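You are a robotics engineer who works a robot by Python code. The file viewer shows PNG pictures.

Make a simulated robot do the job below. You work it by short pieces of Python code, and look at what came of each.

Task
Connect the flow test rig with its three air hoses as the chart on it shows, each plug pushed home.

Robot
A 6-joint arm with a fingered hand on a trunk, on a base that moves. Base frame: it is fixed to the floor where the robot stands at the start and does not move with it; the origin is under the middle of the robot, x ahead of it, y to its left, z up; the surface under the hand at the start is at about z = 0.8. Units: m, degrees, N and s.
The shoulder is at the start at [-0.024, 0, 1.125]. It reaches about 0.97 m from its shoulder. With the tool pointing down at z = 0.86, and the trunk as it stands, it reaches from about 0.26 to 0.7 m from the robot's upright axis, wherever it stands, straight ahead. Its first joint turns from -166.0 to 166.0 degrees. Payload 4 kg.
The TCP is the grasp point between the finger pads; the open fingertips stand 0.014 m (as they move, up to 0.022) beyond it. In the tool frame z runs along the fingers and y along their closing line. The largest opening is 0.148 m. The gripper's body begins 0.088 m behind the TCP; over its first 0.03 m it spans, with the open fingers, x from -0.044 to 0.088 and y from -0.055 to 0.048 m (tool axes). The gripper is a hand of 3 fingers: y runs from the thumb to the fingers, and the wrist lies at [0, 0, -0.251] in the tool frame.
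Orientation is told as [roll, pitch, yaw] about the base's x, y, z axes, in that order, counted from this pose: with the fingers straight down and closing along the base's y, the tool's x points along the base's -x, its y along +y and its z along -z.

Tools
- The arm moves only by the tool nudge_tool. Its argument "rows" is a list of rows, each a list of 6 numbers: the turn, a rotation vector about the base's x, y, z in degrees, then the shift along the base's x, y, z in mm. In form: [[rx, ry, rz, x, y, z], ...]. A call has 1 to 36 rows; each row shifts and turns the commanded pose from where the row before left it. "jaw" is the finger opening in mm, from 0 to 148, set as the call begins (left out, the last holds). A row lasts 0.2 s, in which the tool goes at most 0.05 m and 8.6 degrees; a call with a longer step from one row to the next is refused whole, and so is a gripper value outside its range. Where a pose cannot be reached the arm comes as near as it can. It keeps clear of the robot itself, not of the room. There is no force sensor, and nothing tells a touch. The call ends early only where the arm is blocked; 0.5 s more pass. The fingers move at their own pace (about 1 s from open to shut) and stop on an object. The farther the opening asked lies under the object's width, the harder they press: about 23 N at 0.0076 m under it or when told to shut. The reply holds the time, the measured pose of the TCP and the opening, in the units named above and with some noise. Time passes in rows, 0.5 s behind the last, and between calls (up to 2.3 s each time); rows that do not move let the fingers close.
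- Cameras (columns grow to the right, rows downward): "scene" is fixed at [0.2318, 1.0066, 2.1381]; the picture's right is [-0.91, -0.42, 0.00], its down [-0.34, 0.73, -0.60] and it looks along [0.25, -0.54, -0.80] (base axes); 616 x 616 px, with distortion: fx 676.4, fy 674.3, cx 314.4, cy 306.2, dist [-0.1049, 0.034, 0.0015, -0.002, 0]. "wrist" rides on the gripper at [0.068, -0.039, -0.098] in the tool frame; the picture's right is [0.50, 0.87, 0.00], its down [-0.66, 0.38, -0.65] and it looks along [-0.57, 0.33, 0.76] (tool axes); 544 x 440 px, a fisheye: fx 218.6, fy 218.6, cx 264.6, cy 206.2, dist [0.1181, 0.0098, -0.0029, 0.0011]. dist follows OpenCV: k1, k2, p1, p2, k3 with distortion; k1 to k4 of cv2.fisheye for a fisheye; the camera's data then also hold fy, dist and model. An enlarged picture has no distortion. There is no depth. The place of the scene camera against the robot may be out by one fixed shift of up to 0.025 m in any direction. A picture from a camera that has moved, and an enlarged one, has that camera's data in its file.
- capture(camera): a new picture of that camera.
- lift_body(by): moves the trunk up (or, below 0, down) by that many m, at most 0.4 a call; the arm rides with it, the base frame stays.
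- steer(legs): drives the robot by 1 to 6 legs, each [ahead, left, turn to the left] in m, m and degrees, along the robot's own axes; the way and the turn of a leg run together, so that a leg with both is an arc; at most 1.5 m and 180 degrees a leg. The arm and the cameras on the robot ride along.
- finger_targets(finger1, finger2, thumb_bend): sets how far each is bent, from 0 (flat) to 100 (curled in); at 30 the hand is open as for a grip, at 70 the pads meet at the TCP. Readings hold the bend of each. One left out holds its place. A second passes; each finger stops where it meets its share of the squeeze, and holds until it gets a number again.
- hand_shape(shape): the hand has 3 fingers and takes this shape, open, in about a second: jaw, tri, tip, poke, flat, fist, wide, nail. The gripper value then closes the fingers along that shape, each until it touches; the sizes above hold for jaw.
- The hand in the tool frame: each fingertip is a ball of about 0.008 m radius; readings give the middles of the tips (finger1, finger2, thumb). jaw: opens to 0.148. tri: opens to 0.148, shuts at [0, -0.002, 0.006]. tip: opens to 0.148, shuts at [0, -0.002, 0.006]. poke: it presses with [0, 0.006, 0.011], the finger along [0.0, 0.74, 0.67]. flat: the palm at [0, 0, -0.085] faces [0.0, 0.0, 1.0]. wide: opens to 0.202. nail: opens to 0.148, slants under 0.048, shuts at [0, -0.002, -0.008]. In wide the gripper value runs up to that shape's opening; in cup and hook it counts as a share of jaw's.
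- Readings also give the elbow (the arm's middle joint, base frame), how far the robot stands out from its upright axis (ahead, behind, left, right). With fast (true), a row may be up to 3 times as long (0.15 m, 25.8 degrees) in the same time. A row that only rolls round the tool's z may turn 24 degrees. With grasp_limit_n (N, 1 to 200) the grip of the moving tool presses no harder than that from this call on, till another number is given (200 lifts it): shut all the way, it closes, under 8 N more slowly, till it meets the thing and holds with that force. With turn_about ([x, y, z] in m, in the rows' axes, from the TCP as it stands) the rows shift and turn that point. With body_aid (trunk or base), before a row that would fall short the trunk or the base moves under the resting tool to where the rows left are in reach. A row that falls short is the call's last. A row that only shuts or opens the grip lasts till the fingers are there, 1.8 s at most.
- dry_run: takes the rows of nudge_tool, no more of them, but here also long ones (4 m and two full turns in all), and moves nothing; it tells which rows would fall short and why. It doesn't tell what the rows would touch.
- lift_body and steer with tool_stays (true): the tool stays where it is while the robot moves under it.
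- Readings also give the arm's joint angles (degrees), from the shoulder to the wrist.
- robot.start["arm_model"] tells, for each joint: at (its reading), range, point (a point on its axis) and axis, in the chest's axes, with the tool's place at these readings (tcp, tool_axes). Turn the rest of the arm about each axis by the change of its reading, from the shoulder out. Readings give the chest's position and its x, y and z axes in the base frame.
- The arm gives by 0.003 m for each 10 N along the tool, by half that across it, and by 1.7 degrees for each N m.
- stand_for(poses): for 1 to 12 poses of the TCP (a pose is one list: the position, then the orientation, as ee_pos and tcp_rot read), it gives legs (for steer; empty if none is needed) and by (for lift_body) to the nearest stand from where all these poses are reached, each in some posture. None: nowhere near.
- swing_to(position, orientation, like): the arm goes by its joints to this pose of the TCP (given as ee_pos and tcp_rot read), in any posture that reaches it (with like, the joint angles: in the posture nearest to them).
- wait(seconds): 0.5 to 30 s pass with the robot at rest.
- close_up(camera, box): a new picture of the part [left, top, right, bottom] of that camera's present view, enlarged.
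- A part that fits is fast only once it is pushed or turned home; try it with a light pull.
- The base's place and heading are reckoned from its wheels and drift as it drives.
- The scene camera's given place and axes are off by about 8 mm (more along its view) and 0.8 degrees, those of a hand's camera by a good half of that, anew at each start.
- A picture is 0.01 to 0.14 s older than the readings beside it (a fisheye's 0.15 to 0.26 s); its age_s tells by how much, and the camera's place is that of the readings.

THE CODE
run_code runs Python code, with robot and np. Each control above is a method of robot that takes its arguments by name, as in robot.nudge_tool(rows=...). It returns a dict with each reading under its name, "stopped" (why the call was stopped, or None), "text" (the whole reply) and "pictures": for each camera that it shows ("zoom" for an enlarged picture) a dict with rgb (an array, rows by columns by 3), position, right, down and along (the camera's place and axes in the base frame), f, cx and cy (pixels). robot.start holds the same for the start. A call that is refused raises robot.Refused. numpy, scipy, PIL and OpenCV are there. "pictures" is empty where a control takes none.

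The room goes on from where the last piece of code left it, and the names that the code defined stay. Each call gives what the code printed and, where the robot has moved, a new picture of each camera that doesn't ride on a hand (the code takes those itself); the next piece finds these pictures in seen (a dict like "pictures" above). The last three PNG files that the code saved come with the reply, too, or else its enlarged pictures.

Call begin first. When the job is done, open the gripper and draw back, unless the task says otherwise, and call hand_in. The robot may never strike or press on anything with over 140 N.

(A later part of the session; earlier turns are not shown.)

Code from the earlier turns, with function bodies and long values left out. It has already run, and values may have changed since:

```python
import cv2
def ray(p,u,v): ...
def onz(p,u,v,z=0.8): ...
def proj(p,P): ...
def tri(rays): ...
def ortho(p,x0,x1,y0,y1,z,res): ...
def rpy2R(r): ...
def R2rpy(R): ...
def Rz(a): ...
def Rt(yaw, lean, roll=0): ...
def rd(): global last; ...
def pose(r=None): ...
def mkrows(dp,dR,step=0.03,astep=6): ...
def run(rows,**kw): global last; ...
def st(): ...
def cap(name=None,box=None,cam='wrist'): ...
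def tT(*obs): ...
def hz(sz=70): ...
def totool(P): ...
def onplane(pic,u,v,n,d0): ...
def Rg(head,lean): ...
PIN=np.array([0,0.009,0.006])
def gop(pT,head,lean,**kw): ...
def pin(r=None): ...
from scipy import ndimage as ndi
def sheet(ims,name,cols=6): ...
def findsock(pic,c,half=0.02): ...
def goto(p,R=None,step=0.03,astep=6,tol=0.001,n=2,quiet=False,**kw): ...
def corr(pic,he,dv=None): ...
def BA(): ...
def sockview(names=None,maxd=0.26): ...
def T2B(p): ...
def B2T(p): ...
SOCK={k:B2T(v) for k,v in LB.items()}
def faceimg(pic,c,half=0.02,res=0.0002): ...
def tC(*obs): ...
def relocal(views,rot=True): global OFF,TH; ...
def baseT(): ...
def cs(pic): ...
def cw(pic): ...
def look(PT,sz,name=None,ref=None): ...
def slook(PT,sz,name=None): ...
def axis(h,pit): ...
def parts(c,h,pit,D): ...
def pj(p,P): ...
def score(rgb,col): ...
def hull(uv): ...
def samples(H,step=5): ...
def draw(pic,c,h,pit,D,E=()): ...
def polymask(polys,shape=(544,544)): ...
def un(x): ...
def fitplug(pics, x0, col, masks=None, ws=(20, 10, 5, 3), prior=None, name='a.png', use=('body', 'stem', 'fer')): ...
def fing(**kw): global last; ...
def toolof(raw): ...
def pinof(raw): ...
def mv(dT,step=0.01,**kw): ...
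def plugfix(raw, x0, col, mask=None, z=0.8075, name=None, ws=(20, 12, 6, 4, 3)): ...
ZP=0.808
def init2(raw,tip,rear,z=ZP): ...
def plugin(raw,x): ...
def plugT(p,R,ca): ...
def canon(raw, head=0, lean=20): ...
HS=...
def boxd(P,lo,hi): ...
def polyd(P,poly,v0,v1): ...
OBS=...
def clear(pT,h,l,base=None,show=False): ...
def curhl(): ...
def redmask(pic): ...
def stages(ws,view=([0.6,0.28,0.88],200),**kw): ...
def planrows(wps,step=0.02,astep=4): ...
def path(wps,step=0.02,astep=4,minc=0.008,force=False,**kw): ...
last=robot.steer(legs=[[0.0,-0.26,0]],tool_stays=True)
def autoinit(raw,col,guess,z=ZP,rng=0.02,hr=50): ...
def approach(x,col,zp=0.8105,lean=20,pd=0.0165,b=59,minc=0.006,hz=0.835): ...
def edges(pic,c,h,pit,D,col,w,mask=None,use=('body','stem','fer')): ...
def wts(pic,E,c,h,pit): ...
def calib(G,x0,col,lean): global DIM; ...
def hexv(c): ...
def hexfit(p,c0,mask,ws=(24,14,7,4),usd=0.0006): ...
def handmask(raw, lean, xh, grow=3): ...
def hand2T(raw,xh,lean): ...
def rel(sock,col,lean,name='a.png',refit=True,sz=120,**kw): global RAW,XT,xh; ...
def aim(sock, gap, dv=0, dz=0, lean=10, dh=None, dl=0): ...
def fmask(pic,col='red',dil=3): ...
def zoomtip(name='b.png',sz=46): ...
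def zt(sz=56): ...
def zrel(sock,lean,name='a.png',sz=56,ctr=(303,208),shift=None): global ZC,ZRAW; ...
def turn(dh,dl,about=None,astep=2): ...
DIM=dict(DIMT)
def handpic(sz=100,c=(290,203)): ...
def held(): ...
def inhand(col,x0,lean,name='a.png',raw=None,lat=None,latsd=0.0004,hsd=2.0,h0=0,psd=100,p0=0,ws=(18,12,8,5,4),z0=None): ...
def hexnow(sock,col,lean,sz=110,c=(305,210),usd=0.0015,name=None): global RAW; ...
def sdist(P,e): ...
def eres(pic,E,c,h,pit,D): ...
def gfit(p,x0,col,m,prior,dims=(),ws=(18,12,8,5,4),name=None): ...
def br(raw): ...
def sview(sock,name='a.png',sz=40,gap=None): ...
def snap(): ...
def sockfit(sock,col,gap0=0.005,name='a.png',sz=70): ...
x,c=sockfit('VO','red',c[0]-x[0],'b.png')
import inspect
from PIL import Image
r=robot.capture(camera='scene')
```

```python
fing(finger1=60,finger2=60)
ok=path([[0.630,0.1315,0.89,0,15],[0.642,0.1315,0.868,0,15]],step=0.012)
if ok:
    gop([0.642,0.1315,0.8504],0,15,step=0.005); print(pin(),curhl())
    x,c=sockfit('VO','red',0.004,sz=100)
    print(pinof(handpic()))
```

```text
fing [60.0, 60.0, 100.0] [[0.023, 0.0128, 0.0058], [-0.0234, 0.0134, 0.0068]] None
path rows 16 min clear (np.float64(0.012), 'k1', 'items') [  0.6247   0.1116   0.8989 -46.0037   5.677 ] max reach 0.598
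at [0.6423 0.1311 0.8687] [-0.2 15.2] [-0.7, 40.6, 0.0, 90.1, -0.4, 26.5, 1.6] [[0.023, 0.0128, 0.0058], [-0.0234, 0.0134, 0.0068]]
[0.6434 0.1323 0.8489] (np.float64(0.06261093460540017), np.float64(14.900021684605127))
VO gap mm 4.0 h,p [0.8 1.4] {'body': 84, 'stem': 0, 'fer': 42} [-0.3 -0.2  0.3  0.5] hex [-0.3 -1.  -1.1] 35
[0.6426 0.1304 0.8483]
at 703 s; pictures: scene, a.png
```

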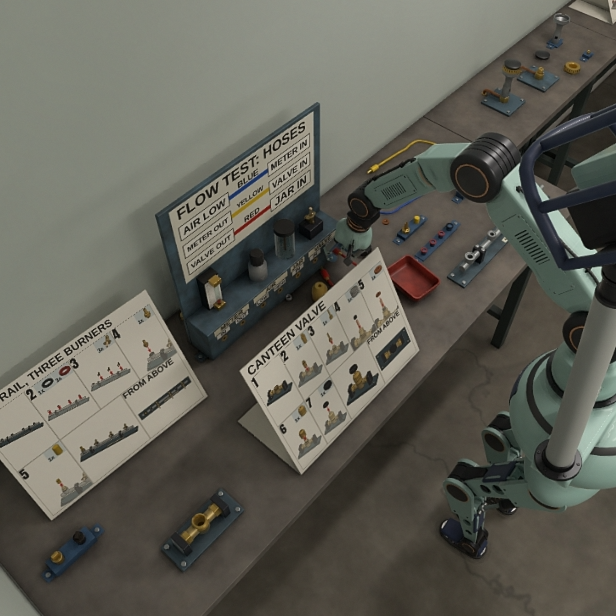

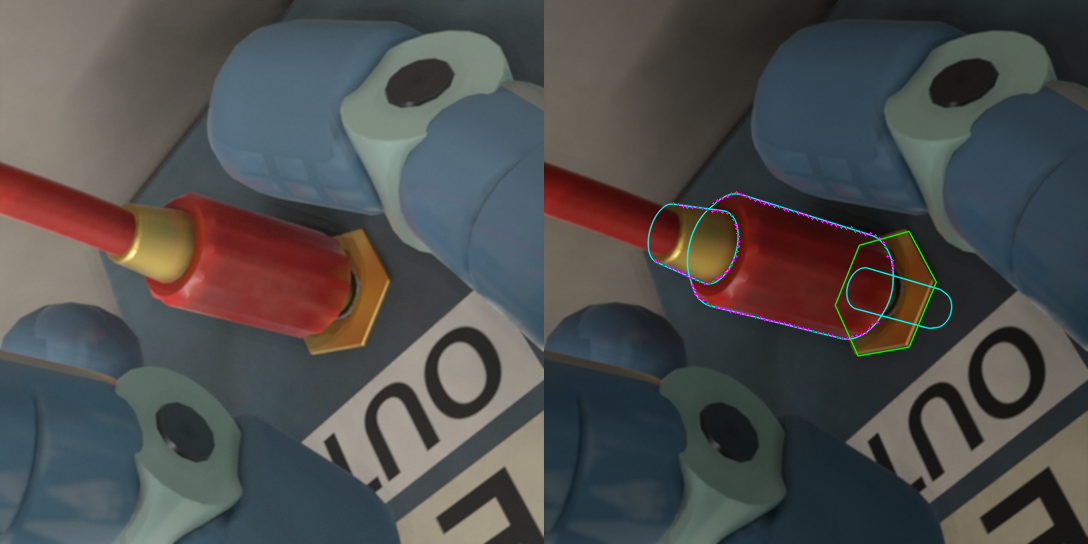

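```python
ims=[]
snap()
fing(finger1=64,finger2=64); snap()
fing(finger1=70,finger2=70); rd(); snap()
sheet(ims,'a.png',3)
```

```text
[0.6434 0.1323 0.8489] [ 0.1 14.9] [[0.023, 0.0128, 0.0058], [-0.0234, 0.0134, 0.0068]]
fing [64.0, 64.0, 100.0] [[0.0167, 0.0104, 0.0056], [-0.0176, 0.0097, 0.0057]] None
[0.6434 0.1323 0.8489] [ 0.1 14.9] [[0.0167, 0.0104, 0.0056], [-0.0176, 0.0097, 0.0057]]
fing [68.0, 69.0, 100.0] [[0.0088, 0.0037, 0.0071], [-0.0086, 0.004, 0.0063]] None
[0.6449 0.1312 0.8482] [ 0.1 15.1] [[0.0088, 0.0037, 0.0071], [-0.0086, 0.004, 0.0063]]
at 706 s; pictures: scene, a.png
```

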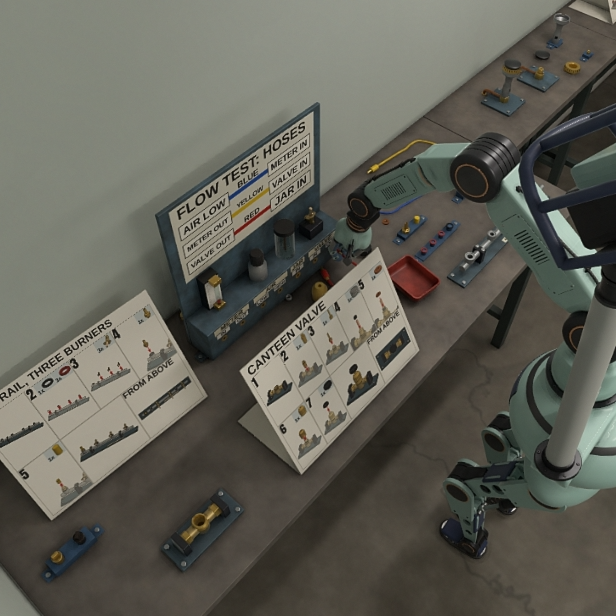

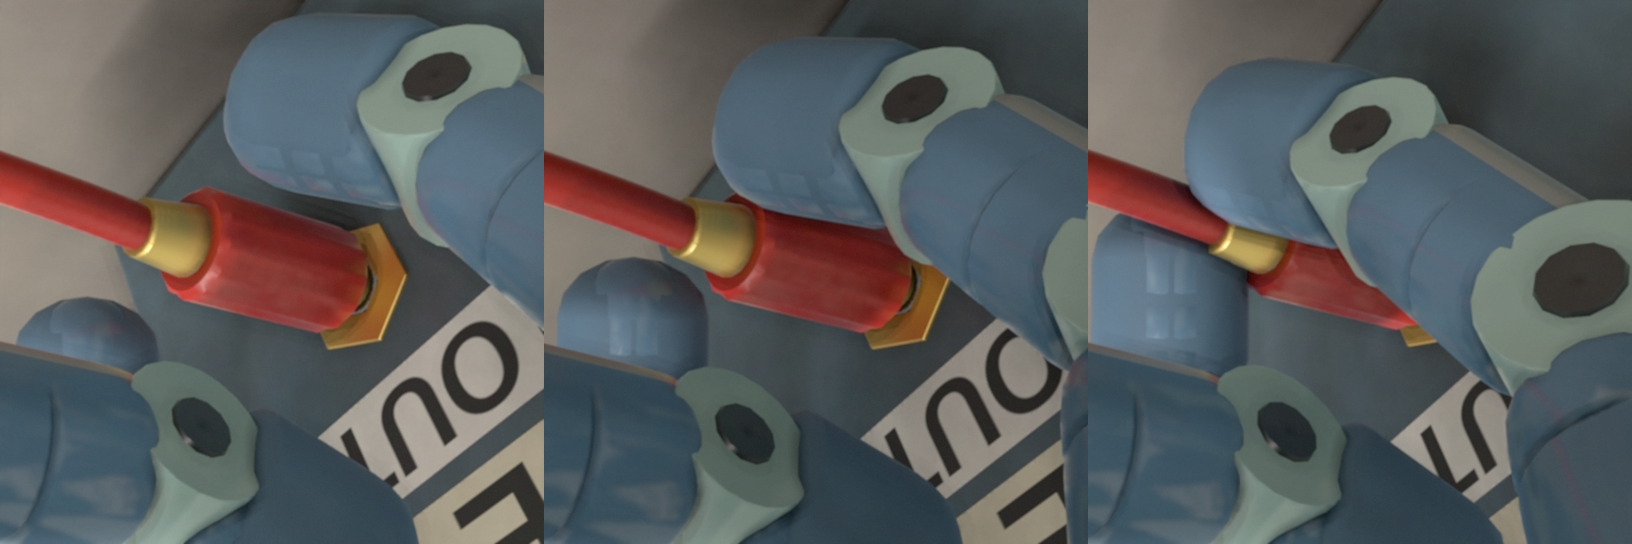

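```python
ims=[]
snap()
for i in range(5):
    mv([0.002,0,0],0.002); snap()
    f=np.array(last['fingertips'])
    if f[0,0]-f[1,0]>0.027: print('spread'); break
sheet(ims,'a.png',3)
```

```text
[0.6449 0.1312 0.8482] [ 0.1 15.1] [[0.0088, 0.0037, 0.0071], [-0.0086, 0.004, 0.0063]]
[0.6454 0.1309 0.8485] [ 0.1 14.9] [[0.0088, 0.0037, 0.0071], [-0.0086, 0.004, 0.0063]]
[0.6471 0.1312 0.8491] [ 0.1 14.9] [[0.0087, 0.0014, 0.0072], [-0.0086, 0.0022, 0.0067]]
[0.6487 0.1314 0.8494] [ 0.1 14.8] [[0.0105, 0.0014, 0.0063], [-0.0091, 0.0014, 0.0064]]
[0.6498 0.132  0.8482] [ 0.1 14.7] [[0.0096, -0.0008, 0.0058], [-0.0093, 0.0003, 0.0062]]
[0.6514 0.1312 0.8486] [ 0.1 14.7] [[0.0084, -0.002, 0.007], [-0.009, -0.002, 0.0049]]
at 712 s; pictures: scene, a.png
```

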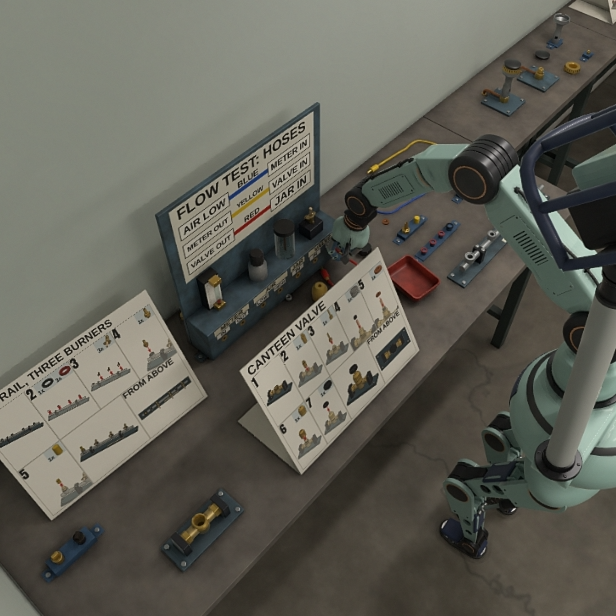

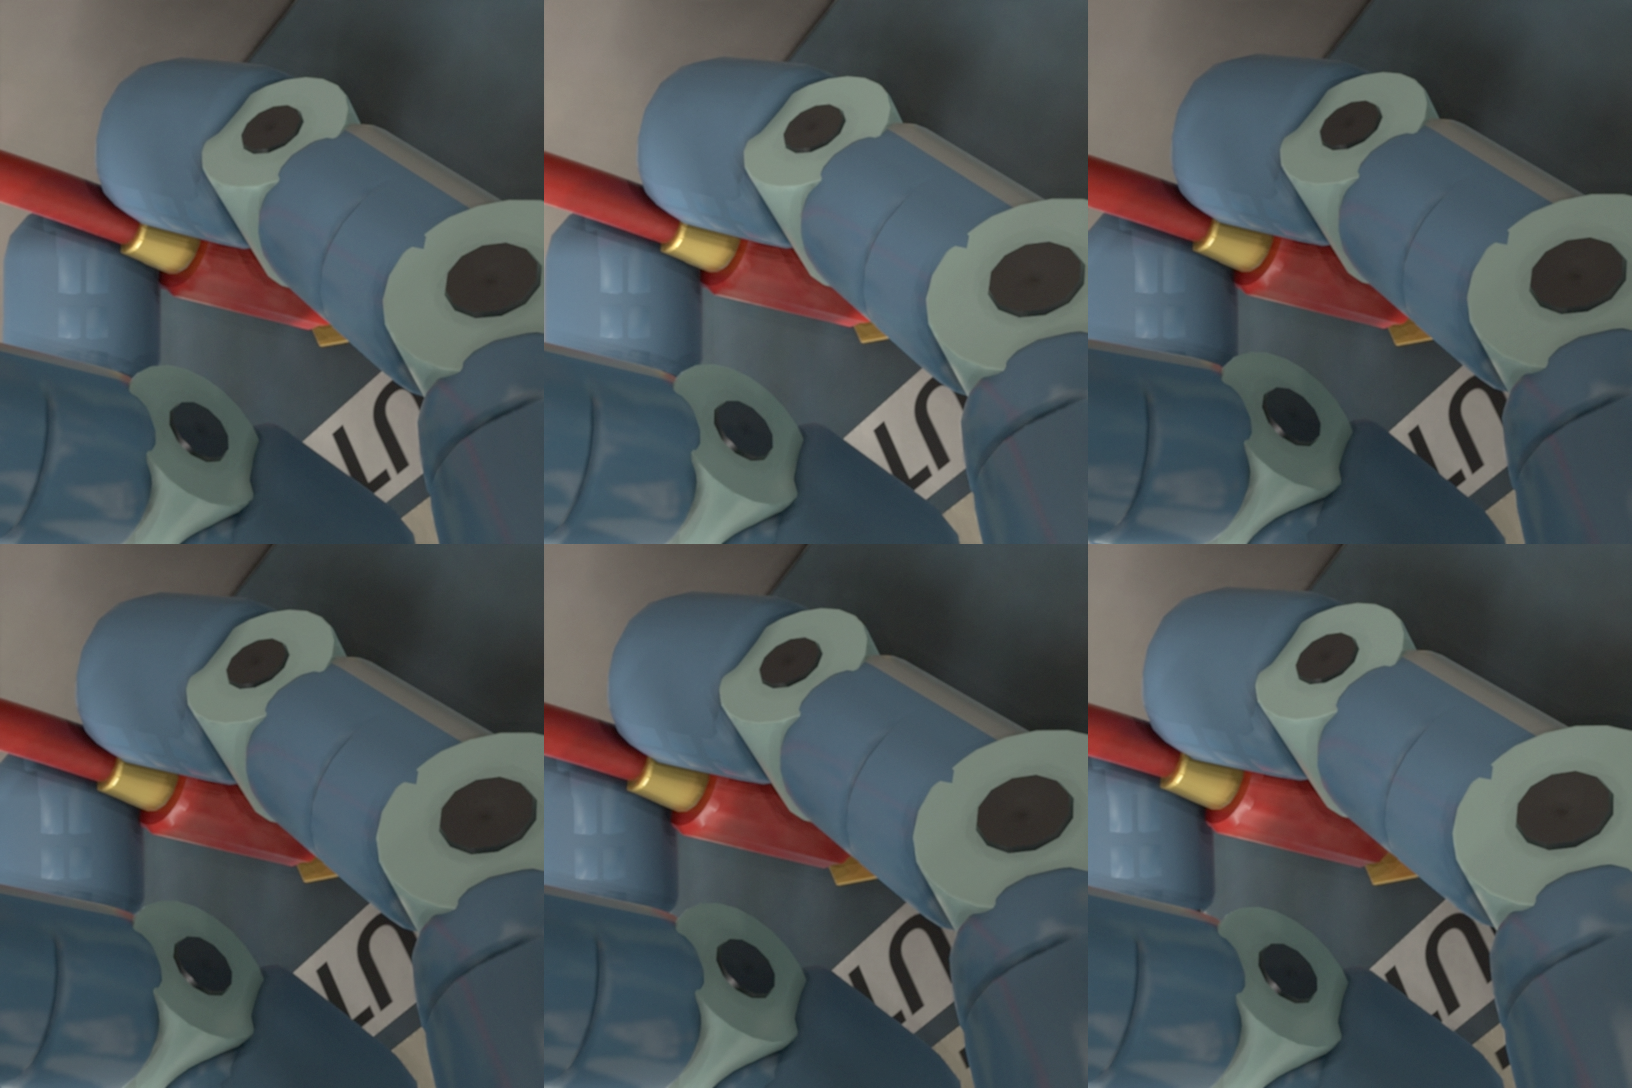

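```python
ims=[]
for i in range(6):
    mv([0.002,0,0],0.002); snap()
    f=np.array(last['fingertips'])
    if f[0,0]-f[1,0]>0.027 or last['stopped']: print('spread',last['stopped']); break
sheet(ims,'a.png',3)
```

```text
[0.6518 0.1311 0.8492] [ 0.2 14.7] [[0.0098, -0.0018, 0.0057], [-0.009, -0.002, 0.0049]]
[0.6529 0.1314 0.8482] [ 0.2 14.6] [[0.0096, -0.0033, 0.0047], [-0.0091, -0.0029, 0.0043]]
[0.6537 0.1303 0.8474] [ 0.1 14.4] [[0.0109, 0.0031, 0.0069], [-0.0101, 0.0043, 0.0068]]
[0.6592 0.1318 0.8475] [ 0.3 14.7] [[0.009, -0.0011, 0.0061], [-0.0132, 0.0051, 0.0081]]
[0.6597 0.1315 0.8476] [ 0.3 14.7] [[0.009, -0.0011, 0.0061], [-0.0132, 0.0051, 0.0081]]
[0.6631 0.1312 0.8469] [ 0.2 14.8] [[0.0121, 0.0081, 0.0075], [-0.0115, 0.0029, 0.0071]]
at 719 s; pictures: scene, a.png
```

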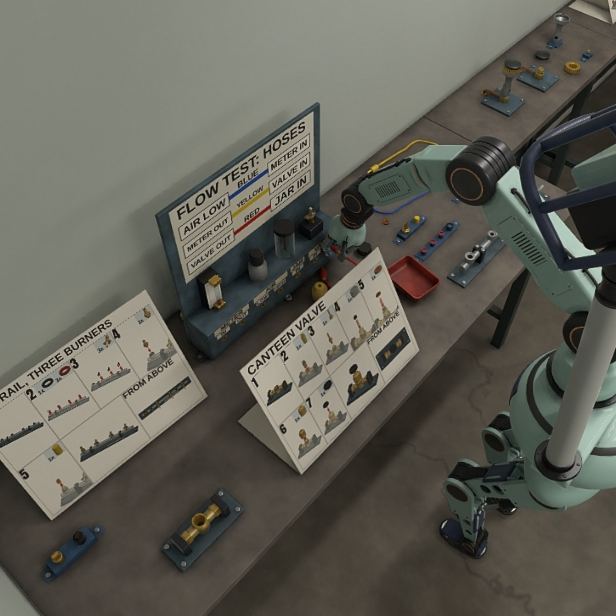

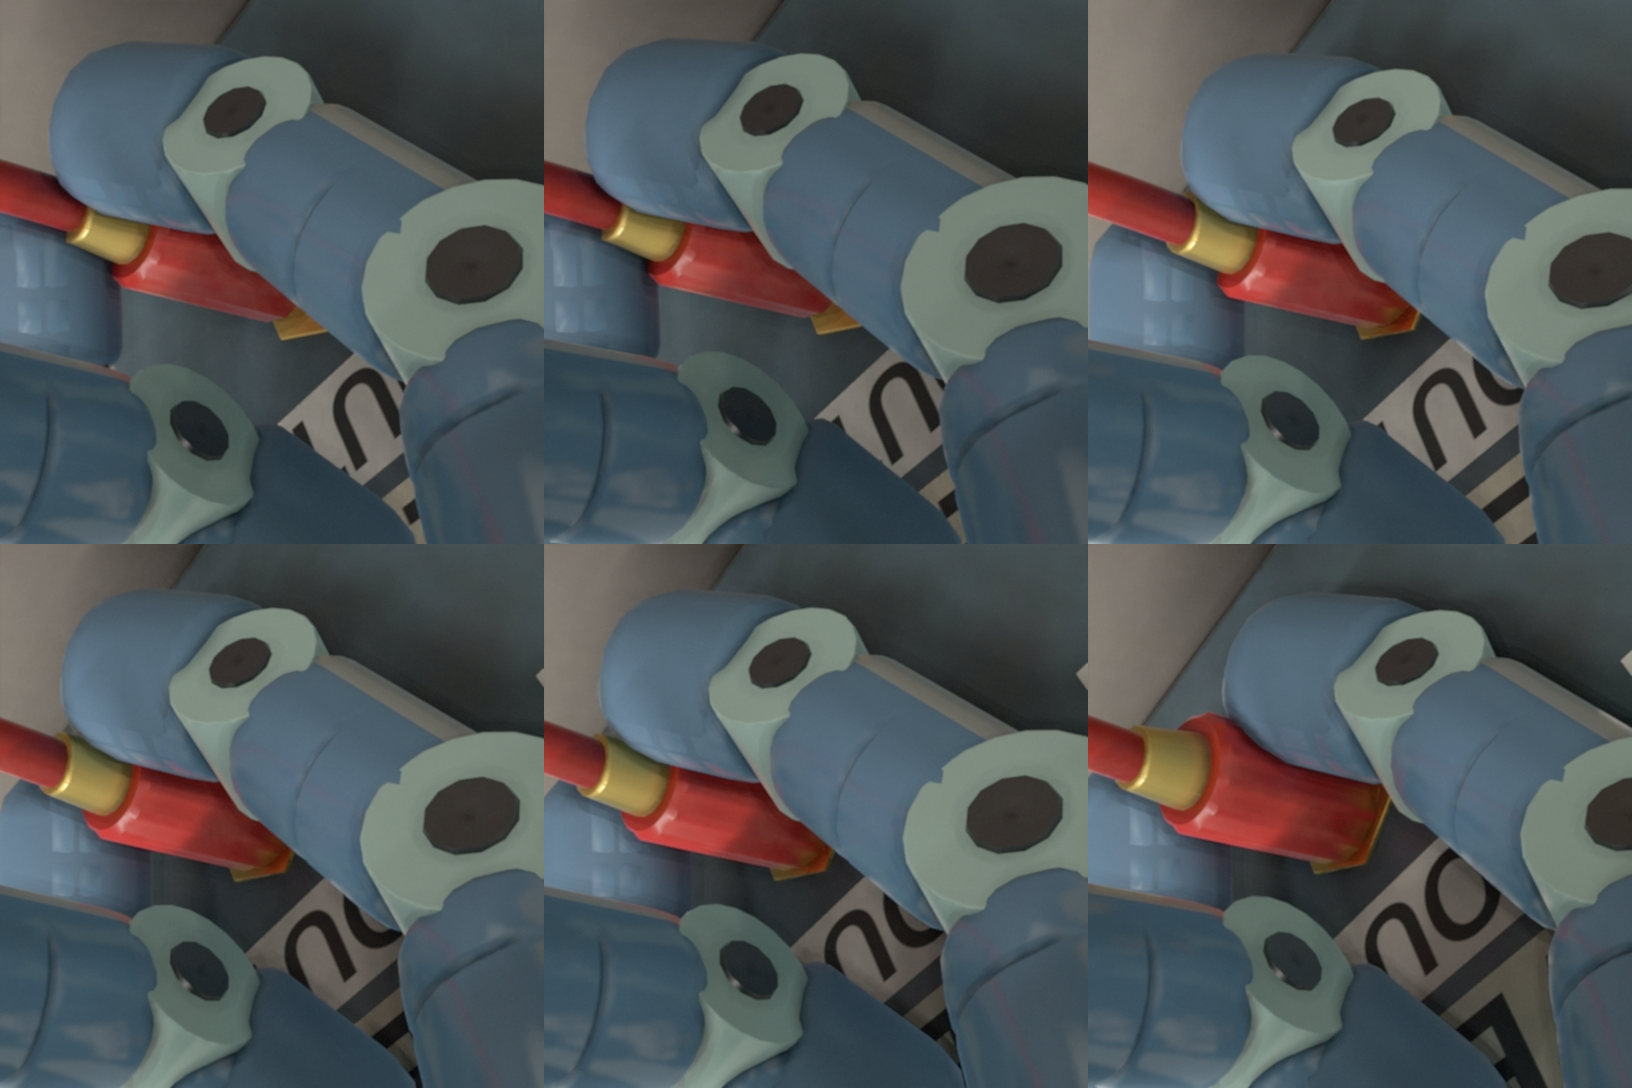

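```python
ims=[]
mv([-0.004,0,0],0.002); snap()
mv([-0.003,0,0],0.002); snap()
mv([-0.002,0,0],0.002); snap()
fing(finger1=59,finger2=59); rd(); snap()
sheet(ims,'b.png',4)
x,c=sockfit('VO','red',0.001,sz=100)
```

```text
[0.6615 0.1328 0.8476] [ 0.3 14.7] [[0.0125, 0.0083, 0.0081], [-0.0111, 0.0041, 0.0067]]
[0.6597 0.1312 0.8468] [ 0.3 14.7] [[0.0124, 0.0102, 0.0079], [-0.0111, 0.0041, 0.0067]]
[0.6575 0.1319 0.8468] [ 0.3 14.7] [[0.011, 0.0119, 0.0078], [-0.0129, 0.0059, 0.0064]]
fing [59.0, 59.0, 99.0] [[0.0242, 0.0141, 0.0065], [-0.0245, 0.0151, 0.0056]] None
[0.6574 0.1311 0.8485] [-0.  14.9] [[0.0242, 0.0141, 0.0065], [-0.0245, 0.0151, 0.0056]]
VO gap mm -1.1 h,p [1.8 0.4] {'body': 61, 'stem': 0, 'fer': 45} [-0.5  0.4  0.6  0.1] hex [-0.4  1.2 -1.1] 34
at 725 s; pictures: scene, a.png
```

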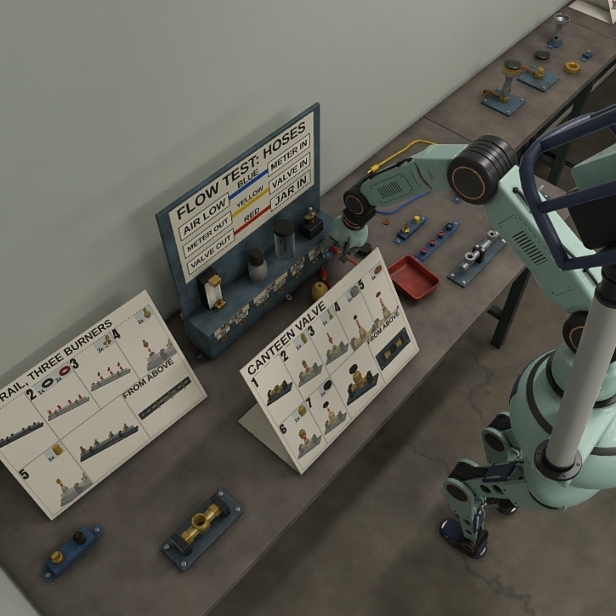

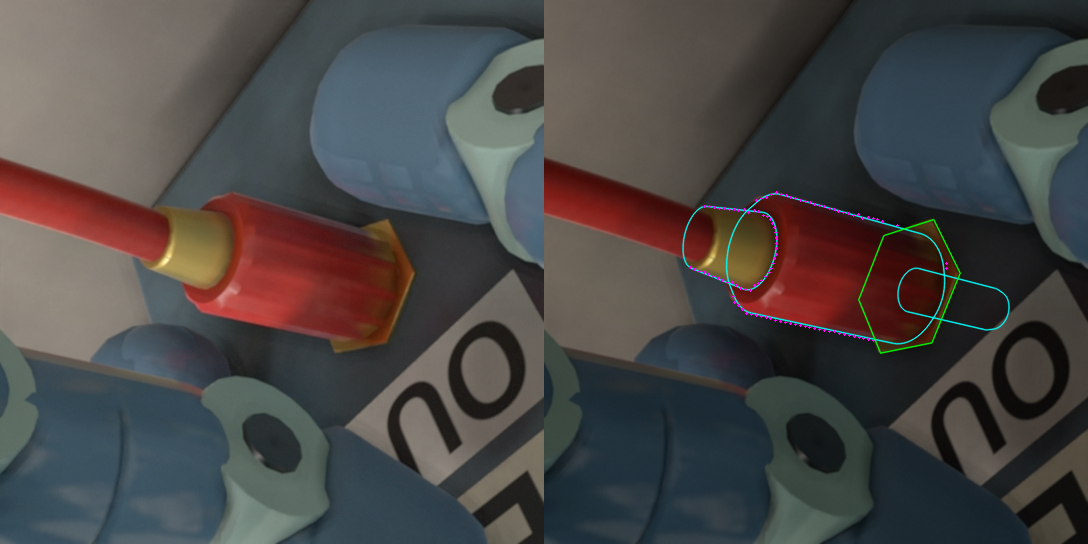

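```python
ok=path([[0.640,0.1315,0.852,0,15],[0.630,0.1315,0.885,0,13],[0.622,0.175,0.885,-20,8]],step=0.012)
raw=look([0.63,0.185,0.808],150); 
x0=autoinit(raw,'red',np.array([0.642,0.174,0.808,-22,0]),rng=0.025); print(x0)
xB=plugfix(raw,x0,'red',fmask(raw,'red'),ZP,name='a.png')
w=cap(); Image.fromarray(br(w)).resize((1088,880)).save('w.png')
```

```text
path rows 11 min clear (np.float64(0.014), 'tt', 'block') [ 0.6487  0.1313  0.8503 -0.0187 14.95  ] max reach 0.582
at [0.6214 0.1738 0.8842] [-19.6   7.9] [-6.5, 40.4, 0.0, 85.5, -6.7, 39.6, 31.1] [[0.0242, 0.0141, 0.0065], [-0.0245, 0.0151, 0.0056]]
[  0.664   0.177   0.808 -45.      0.   ]
plug [0.6641 0.1773 0.808 ] -42.568941905176175 n 72 med 0.6319086067222095 mean 0.2906419076862779
at 728 s; pictures: scene, a.png, w.png
```

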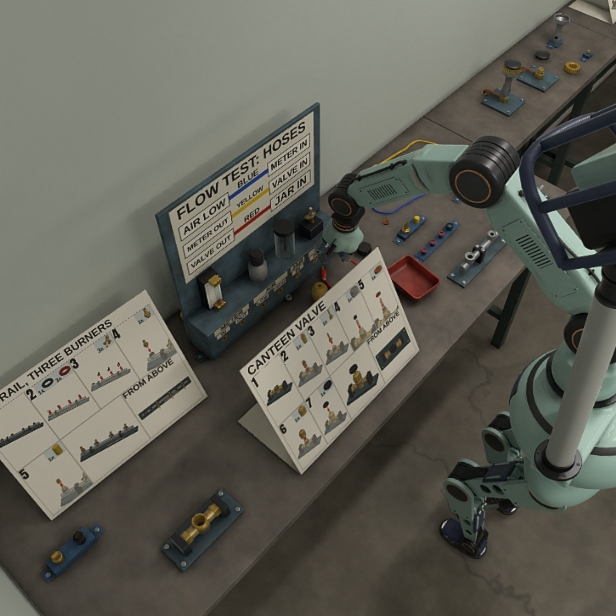

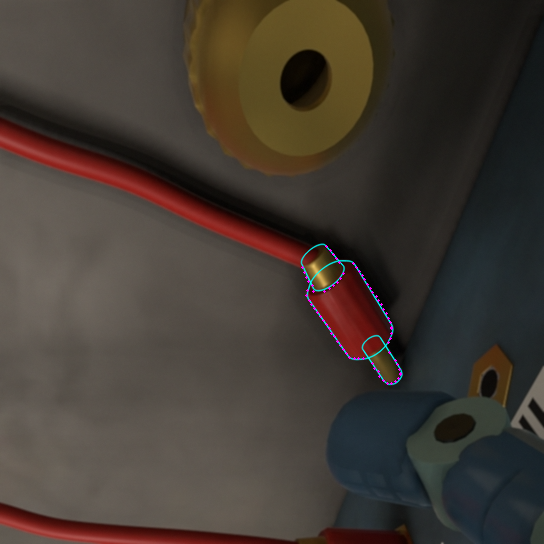

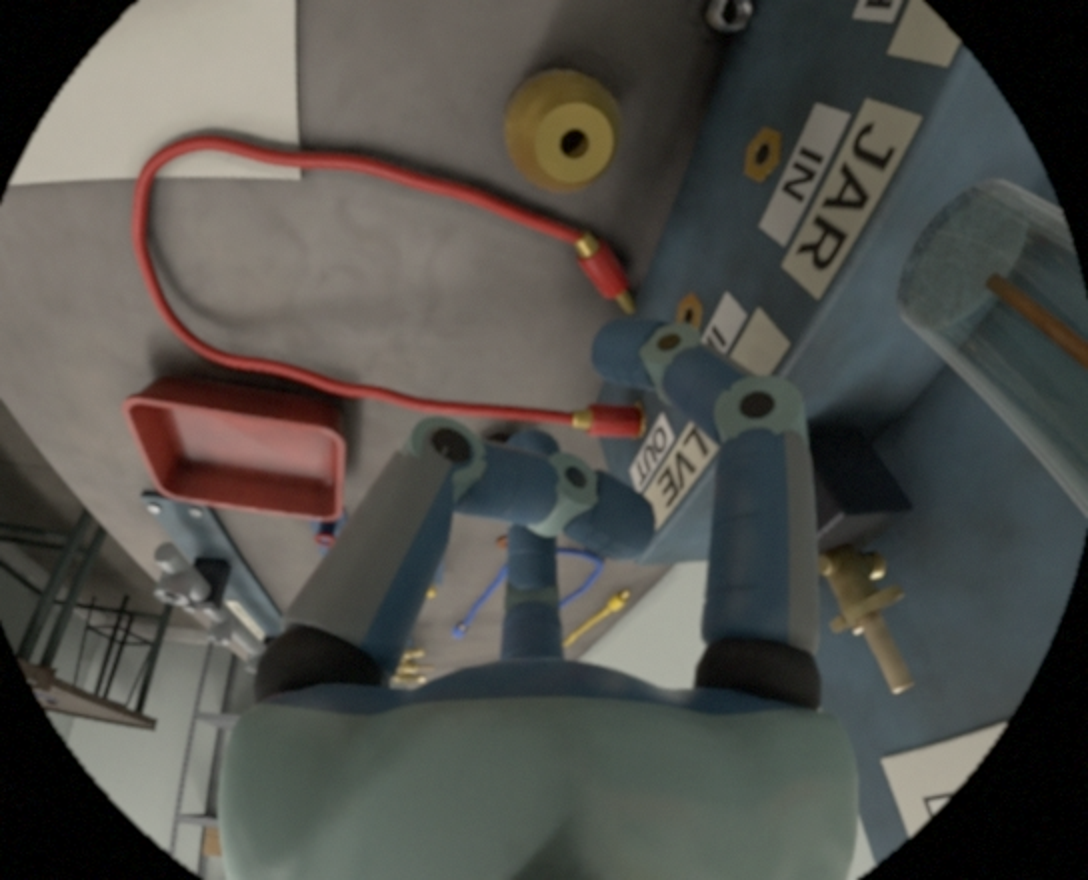

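```python
p=cw(w)
for uv in [(580,238),(520,218),(450,188),(380,168),(300,158),(210,144),(150,185),(145,250),(165,310),(215,355),(300,375)]:
    print(uv,B2T(onz(p,uv[0]/2-0.25,uv[1]/2-0.25,0.8038)))
print('brass top',B2T(onz(p,575/2,143/2,0.846)))
print(HS); print(list(OBS))
for pt,h,l in [([0.585,0.21,0.81],-10,0),([0.535,0.185,0.815],0,-5),([0.535,0.185,0.815],0,0),([0.585,0.185,0.8105],0,10),([0.585,0.185,0.8105],0,15)]:
    clear(pt,h,l,show=True)
```

```text
(580, 238) [0.6401 0.198  0.8038]
(520, 218) [0.6119 0.2027 0.8038]
(450, 188) [0.5813 0.2115 0.8038]
(380, 168) [0.553  0.2166 0.8038]
(300, 158) [0.521  0.2184 0.8038]
(210, 144) [0.484  0.223  0.8038]
(150, 185) [0.453  0.2062 0.8038]
(145, 250) [0.4415 0.1758 0.8038]
(165, 310) [0.4418 0.1432 0.8038]
(215, 355) [0.4622 0.1159 0.8038]
(300, 375) [0.508  0.1054 0.8038]
brass top [0.6175 0.2439 0.846 ]
[((0, 0, -0.11), 0.05, 'palm'), ((0, 0, -0.15), 0.042, 'palm2'), ((0, 0, -0.19), 0.04, 'flange'), ((0, 0, -0.251), 0.055, 'wrist'), ((0.083, -0.048, -0.115), 0.018, 'cam'), ((0.06, -0.035, -0.14), 0.012, 'camarm'), ((0.042, 0.024, -0.041), 0.012, 'k1'), ((-0.042, 0.024, -0.041), 0.012, 'k2'), ((0, -0.025, -0.038), 0.011, 'kt'), ((0, 0.028, -0.039), 0.01, 'tt')]
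['easel', 'block', 'items', 'board', 'easel2', 'wall', 'brass']
reach 0.583 [(np.float64(-0.002), 'k1', 'brass'), (np.float64(0.016), 'tt', 'brass'), (np.float64(0.022), 'fore', 'easel')]
reach 0.552 [(np.float64(0.001), 'cam', 'easel'), (np.float64(0.008), 'kt', 'easel'), (np.float64(0.01), 'wrist', 'easel')]
reach 0.53 [(np.float64(-0.01), 'cam', 'easel'), (np.float64(-0.01), 'wrist', 'easel'), (np.float64(0.001), 'fore', 'easel')]
reach 0.536 [(np.float64(-0.007), 'wrist', 'easel'), (np.float64(-0.003), 'fore', 'easel'), (np.float64(0.006), 'k1', 'brass')]
reach 0.516 [(np.float64(-0.026), 'wrist', 'easel'), (np.float64(-0.016), 'fore', 'easel'), (np.float64(0.001), 'cam', 'easel')]
at 728 s; pictures: none, as the robot has not moved
```

```python
fing(finger1=62,finger2=62)
for pt,h,l in [([0.622,0.2005,0.8105],-35,0),([0.620,0.2005,0.8105],-40,0),([0.578,0.183,0.813],-15,0)]:
    clear(pt,h,l,show=True)
ok=path([[0.621,0.199,0.865,-38,0],[0.621,0.1995,0.825,-38,0]],step=0.01,minc=0.004)
G=handpic(160); Image.fromarray(br(G)).save('a.png'); print(pinof(G))
```

```text
fing [62.0, 62.0, 100.0] [[0.0199, 0.0115, 0.0063], [-0.0204, 0.0109, 0.0066]] None
reach 0.62 [(np.float64(0.006), 'kt', 'brass'), (np.float64(0.009), 'k1', 'block'), (np.float64(0.011), 'k1', 'brass')]
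reach 0.619 [(np.float64(0.004), 'kt', 'brass'), (np.float64(0.009), 'k1', 'block'), (np.float64(0.012), 'k1', 'brass')]
reach 0.573 [(np.float64(0.005), 'k1', 'brass'), (np.float64(0.025), 'fore', 'easel'), (np.float64(0.026), 'fore', 'easel')]
path rows 10 min clear (np.float64(0.008), 'k1', 'block') [  0.621   0.199   0.865 -38.      0.   ] max reach 0.618
at [0.6208 0.2004 0.8263] [-37.8   0. ] [-7.6, 50.7, 0.0, 74.8, -1.3, 46.9, 46.5] [[0.0199, 0.0115, 0.0063], [-0.0193, 0.0113, 0.0062]]
[0.622  0.2    0.8258]
at 732 s; pictures: scene, a.png
```

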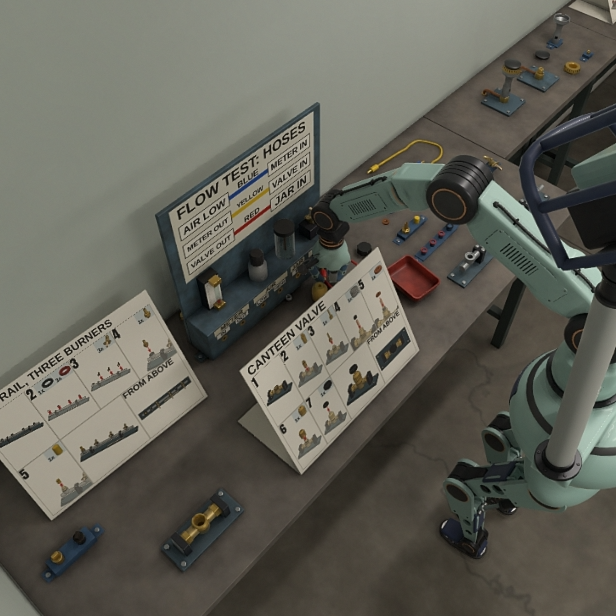

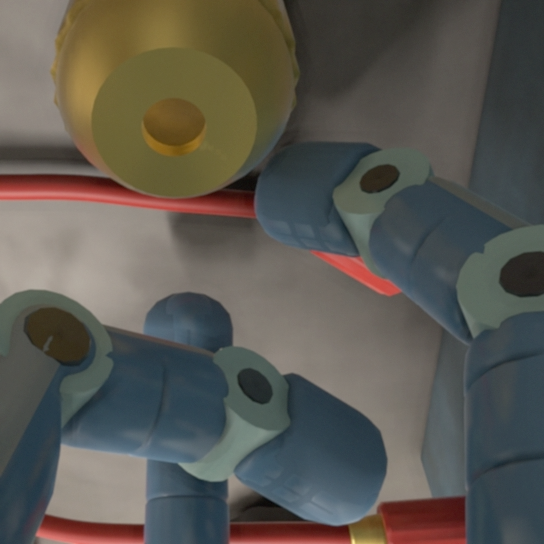

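```python
clear([0.6415,0.1975,0.8105],-24,11,show=True)
ok=path([[0.632,0.198,0.828,-28,7],[0.6415,0.1975,0.826,-24,11],[0.6415,0.1975,0.817,-24,11]],step=0.006,minc=0.003)
ims=[]; snap(); print(pinof(handpic()))
if ok:
    gop([0.6415,0.1975,0.811],-24,11,step=0.004); snap()
    fing(finger1=68.5,finger2=68.5); rd(); snap()
sheet(ims,'a.png',3)
```

```text
reach 0.598 [(np.float64(0.003), 'k1', 'block'), (np.float64(0.006), 'kt', 'brass'), (np.float64(0.017), 'k1', 'brass')]
path rows 8 min clear (np.float64(0.003), 'k1', 'block') [  0.6415   0.1975   0.826  -24.      11.    ] max reach 0.615
at [0.6419 0.1982 0.8156] [-24.1  10.9] [-9.4, 49.6, 0.0, 80.7, -13.0, 33.7, 43.9] [[0.0199, 0.0115, 0.0063], [-0.0193, 0.0113, 0.0062]]
[0.6419 0.1982 0.8156] [-24.1  10.9] [[0.0199, 0.0115, 0.0063], [-0.0193, 0.0113, 0.0062]]
[0.6433 0.1972 0.8159]
[0.6415 0.1974 0.8107] [-23.7  11.1] [[0.0199, 0.0115, 0.0063], [-0.0193, 0.0113, 0.0062]]
fing [68.0, 69.0, 100.0] [[0.0094, 0.0054, 0.0075], [-0.0103, 0.0036, 0.0049]] None
[0.6414 0.1973 0.8103] [-23.7  11.1] [[0.0105, 0.0067, 0.0065], [-0.0118, 0.0111, 0.006]]
at 738 s; pictures: scene, a.png
```

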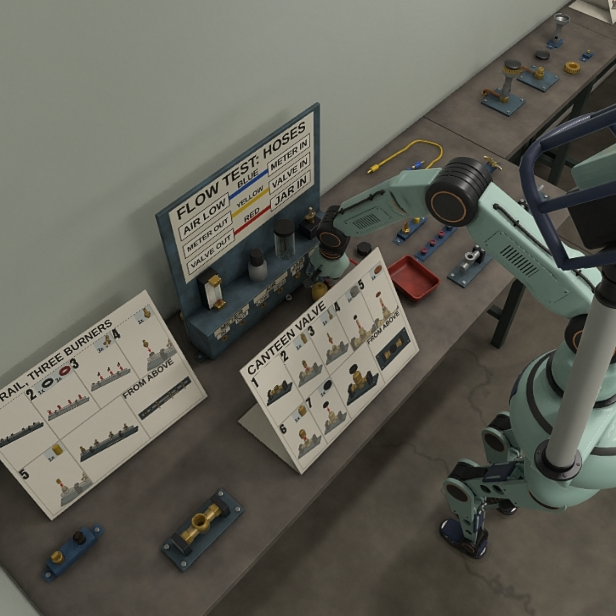

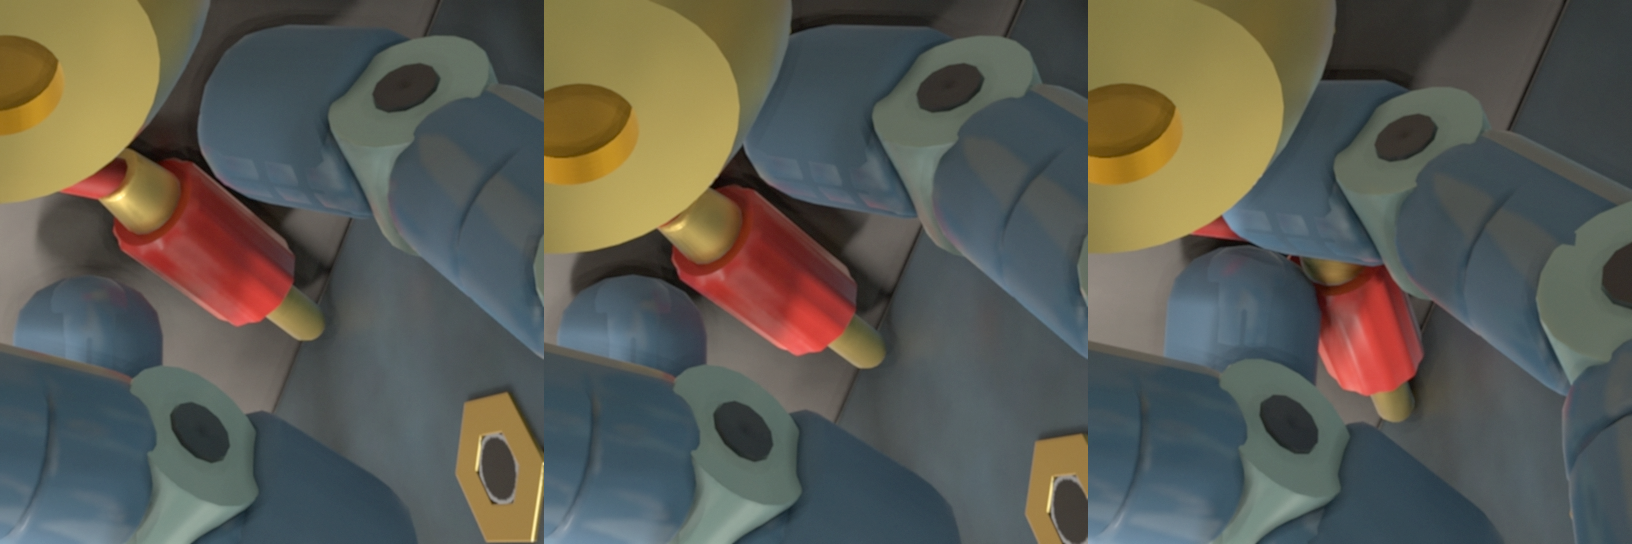

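```python
ims=[]
mv([-0.005,-0.003,0.002],0.003); snap()
mv([-0.010,-0.004,0.0],0.004); snap()
mv([-0.010,-0.004,0.0],0.004); snap()
sheet(ims,'a.png',3)
```

```text
[0.6371 0.1954 0.8104] [-23.7  11.1] [[0.01, 0.007, 0.0061], [-0.0099, 0.0058, 0.006]]
[0.6262 0.1924 0.8122] [-23.7  11.1] [[0.01, 0.007, 0.0061], [-0.0099, 0.0058, 0.006]]
[0.6163 0.1872 0.8149] [-23.7  11.1] [[0.01, 0.007, 0.0061], [-0.0099, 0.0058, 0.006]]
at 743 s; pictures: scene, a.png
```

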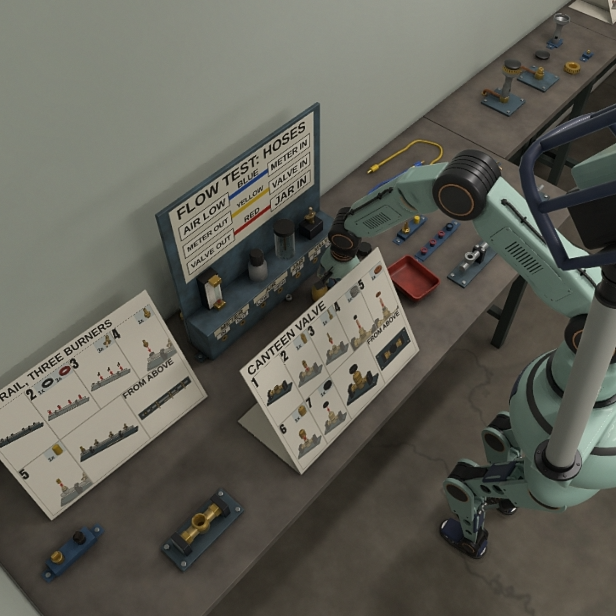

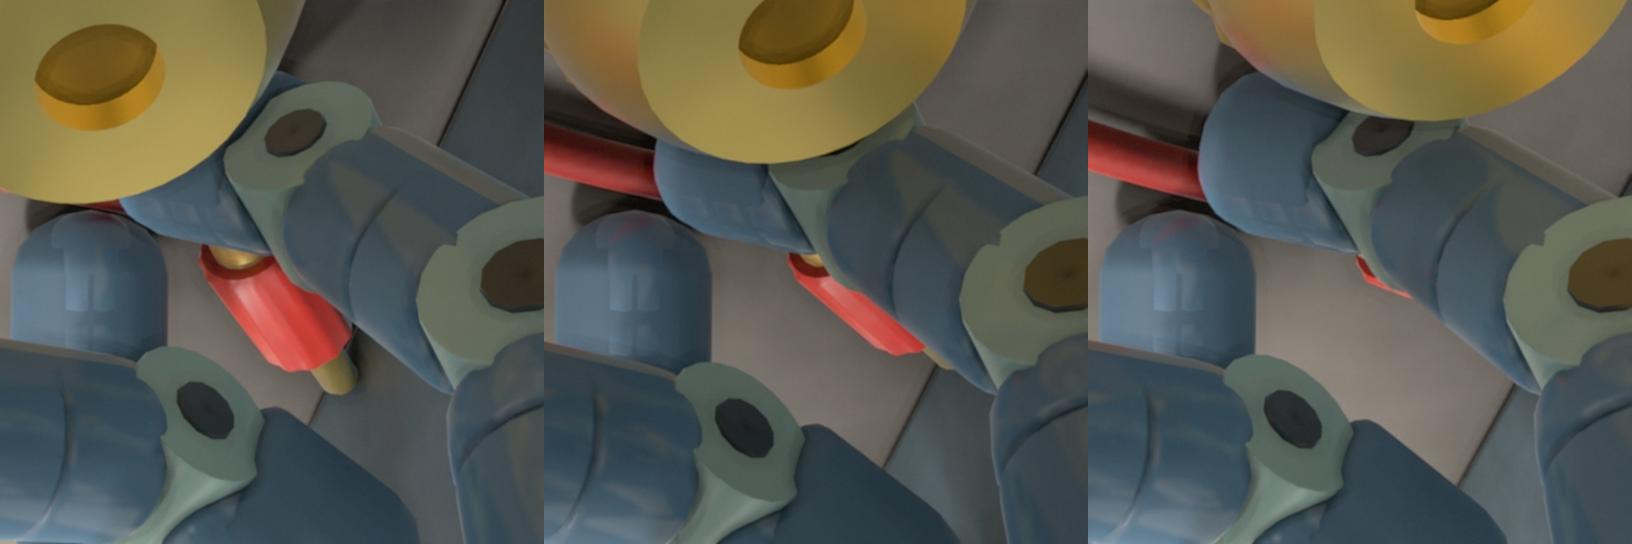

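```python
ok=path([[0.616,0.180,0.835,-24,8],[0.612,0.165,0.87,-24,5]],step=0.01,minc=0.003)
fing(finger1=58,finger2=58)
raw=look([0.63,0.185,0.808],150)
x0=autoinit(raw,'red',np.array([0.664,0.177,0.808,-30,0]),rng=0.025); print(x0)
xB=plugfix(raw,x0,'red',fmask(raw,'red'),ZP,name='a.png')
w=cap(); Image.fromarray(br(w)).resize((1088,880)).save('w.png')
```

```text
path rows 7 min clear (np.float64(0.014), 'k1', 'brass') [  0.6162   0.1848   0.8216 -23.8249  10.0667] max reach 0.583
at [0.6105 0.1656 0.8677] [-24.2   5. ] [-5.5, 42.1, 0.0, 84.9, -5.2, 41.3, 33.6] [[0.01, 0.007, 0.0061], [-0.0099, 0.0058, 0.006]]
fing [57.0, 57.0, 100.0] [[0.0274, 0.0155, 0.0059], [-0.0275, 0.0163, 0.0067]] None
[  0.664   0.17    0.808 -26.      0.   ]
plug [0.6626 0.1682 0.808 ] -32.060322986363936 n 45 med 0.4427257656153252 mean 0.27741365499779036
at 747 s; pictures: scene, a.png, w.png
```

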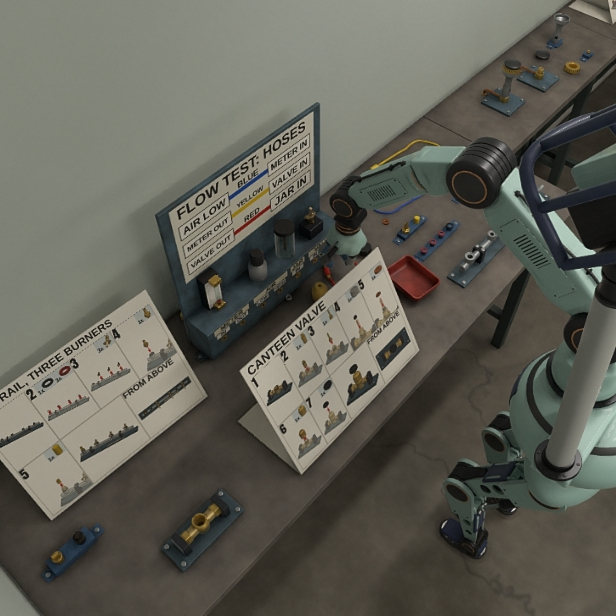

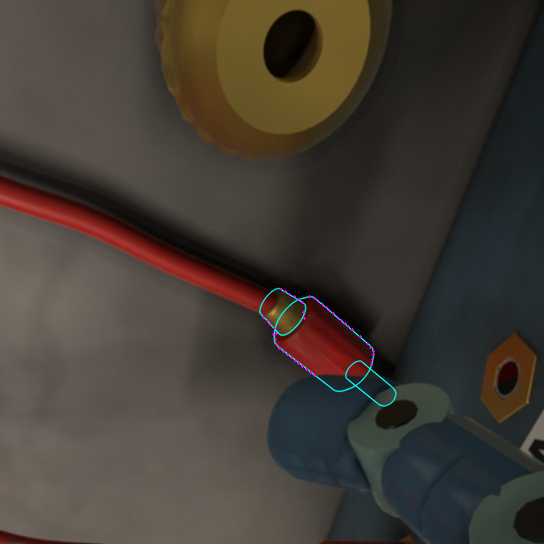

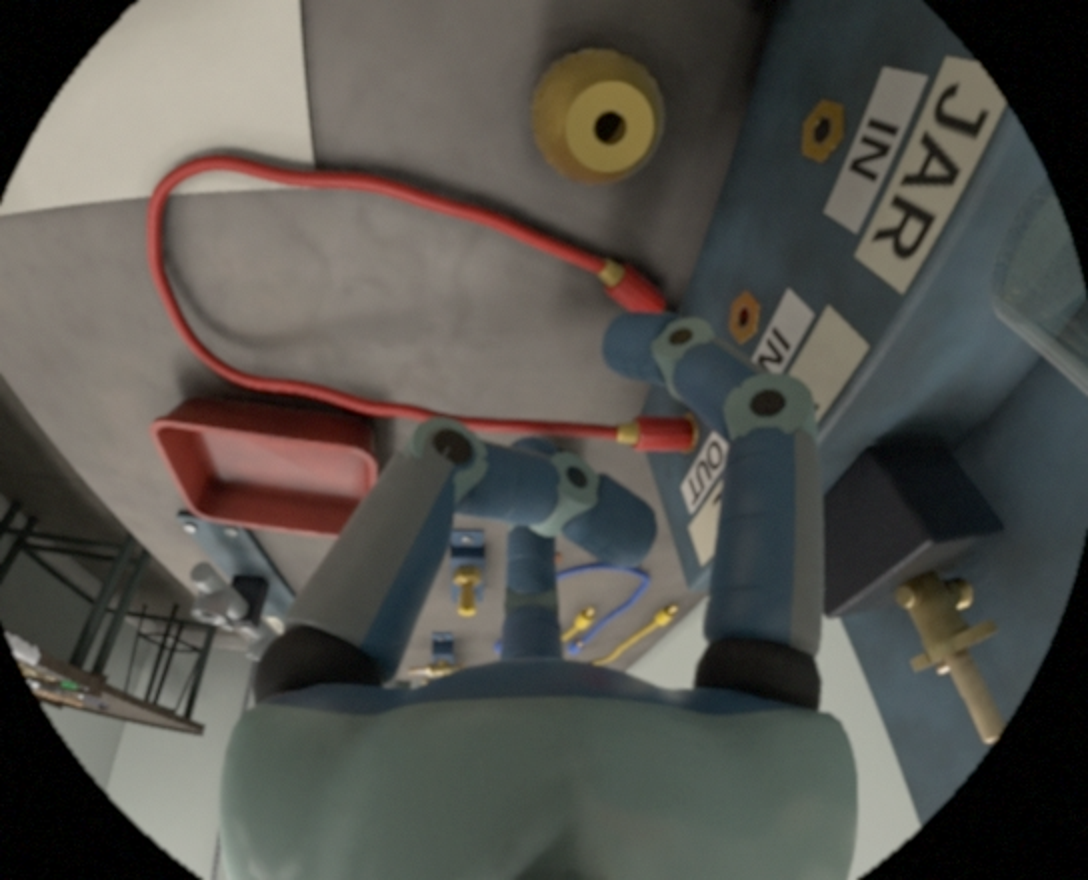

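```python
p=cw(w)
for uv in [(600,268),(520,235),(450,208),(380,186),(310,177),(225,162),(160,200),(155,260),(185,330),(235,378),(320,396),(420,415),(520,428)]:
    print(uv,B2T(onz(p,uv[0]/2-0.25,uv[1]/2-0.25,0.8038)))
print('brass top',B2T(onz(p,609/2,128/2,0.846)))
for pt,h,l in [([0.565,0.204,0.81],-10,-5),([0.565,0.204,0.81],-5,-3),([0.54,0.19,0.812],-15,-10),([0.518,0.18,0.812],-20,-15),([0.518,0.18,0.812],-30,-15)]:
    clear(pt,h,l,show=True)
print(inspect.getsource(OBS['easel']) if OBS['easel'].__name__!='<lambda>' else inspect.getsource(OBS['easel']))
```

```text
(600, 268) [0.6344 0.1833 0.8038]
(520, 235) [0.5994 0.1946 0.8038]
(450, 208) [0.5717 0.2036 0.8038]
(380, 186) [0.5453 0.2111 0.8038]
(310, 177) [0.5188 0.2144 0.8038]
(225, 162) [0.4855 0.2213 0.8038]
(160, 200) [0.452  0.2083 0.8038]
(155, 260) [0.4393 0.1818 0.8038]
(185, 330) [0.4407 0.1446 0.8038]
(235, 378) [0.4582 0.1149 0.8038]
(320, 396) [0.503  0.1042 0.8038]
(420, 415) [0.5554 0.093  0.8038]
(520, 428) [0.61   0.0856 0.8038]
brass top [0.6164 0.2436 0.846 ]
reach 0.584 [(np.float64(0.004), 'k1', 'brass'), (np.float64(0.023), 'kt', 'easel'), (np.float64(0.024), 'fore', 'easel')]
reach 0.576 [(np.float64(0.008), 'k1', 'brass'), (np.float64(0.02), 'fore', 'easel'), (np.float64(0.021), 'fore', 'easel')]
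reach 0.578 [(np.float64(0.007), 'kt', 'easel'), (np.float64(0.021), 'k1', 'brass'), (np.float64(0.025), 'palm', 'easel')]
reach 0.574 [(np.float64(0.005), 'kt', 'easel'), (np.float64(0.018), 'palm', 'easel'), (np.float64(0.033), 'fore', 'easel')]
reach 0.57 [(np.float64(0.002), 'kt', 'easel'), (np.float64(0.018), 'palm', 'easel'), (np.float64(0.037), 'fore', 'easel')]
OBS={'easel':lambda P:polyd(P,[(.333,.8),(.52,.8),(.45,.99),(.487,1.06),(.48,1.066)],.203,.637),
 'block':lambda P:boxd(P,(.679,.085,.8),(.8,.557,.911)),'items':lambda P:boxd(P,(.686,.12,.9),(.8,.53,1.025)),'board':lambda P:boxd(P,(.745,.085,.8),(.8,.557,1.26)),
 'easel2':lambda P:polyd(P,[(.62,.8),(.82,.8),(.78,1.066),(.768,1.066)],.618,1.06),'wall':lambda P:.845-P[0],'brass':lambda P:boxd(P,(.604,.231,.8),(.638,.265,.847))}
at 747 s; pictures: none, as the robot has not moved
```

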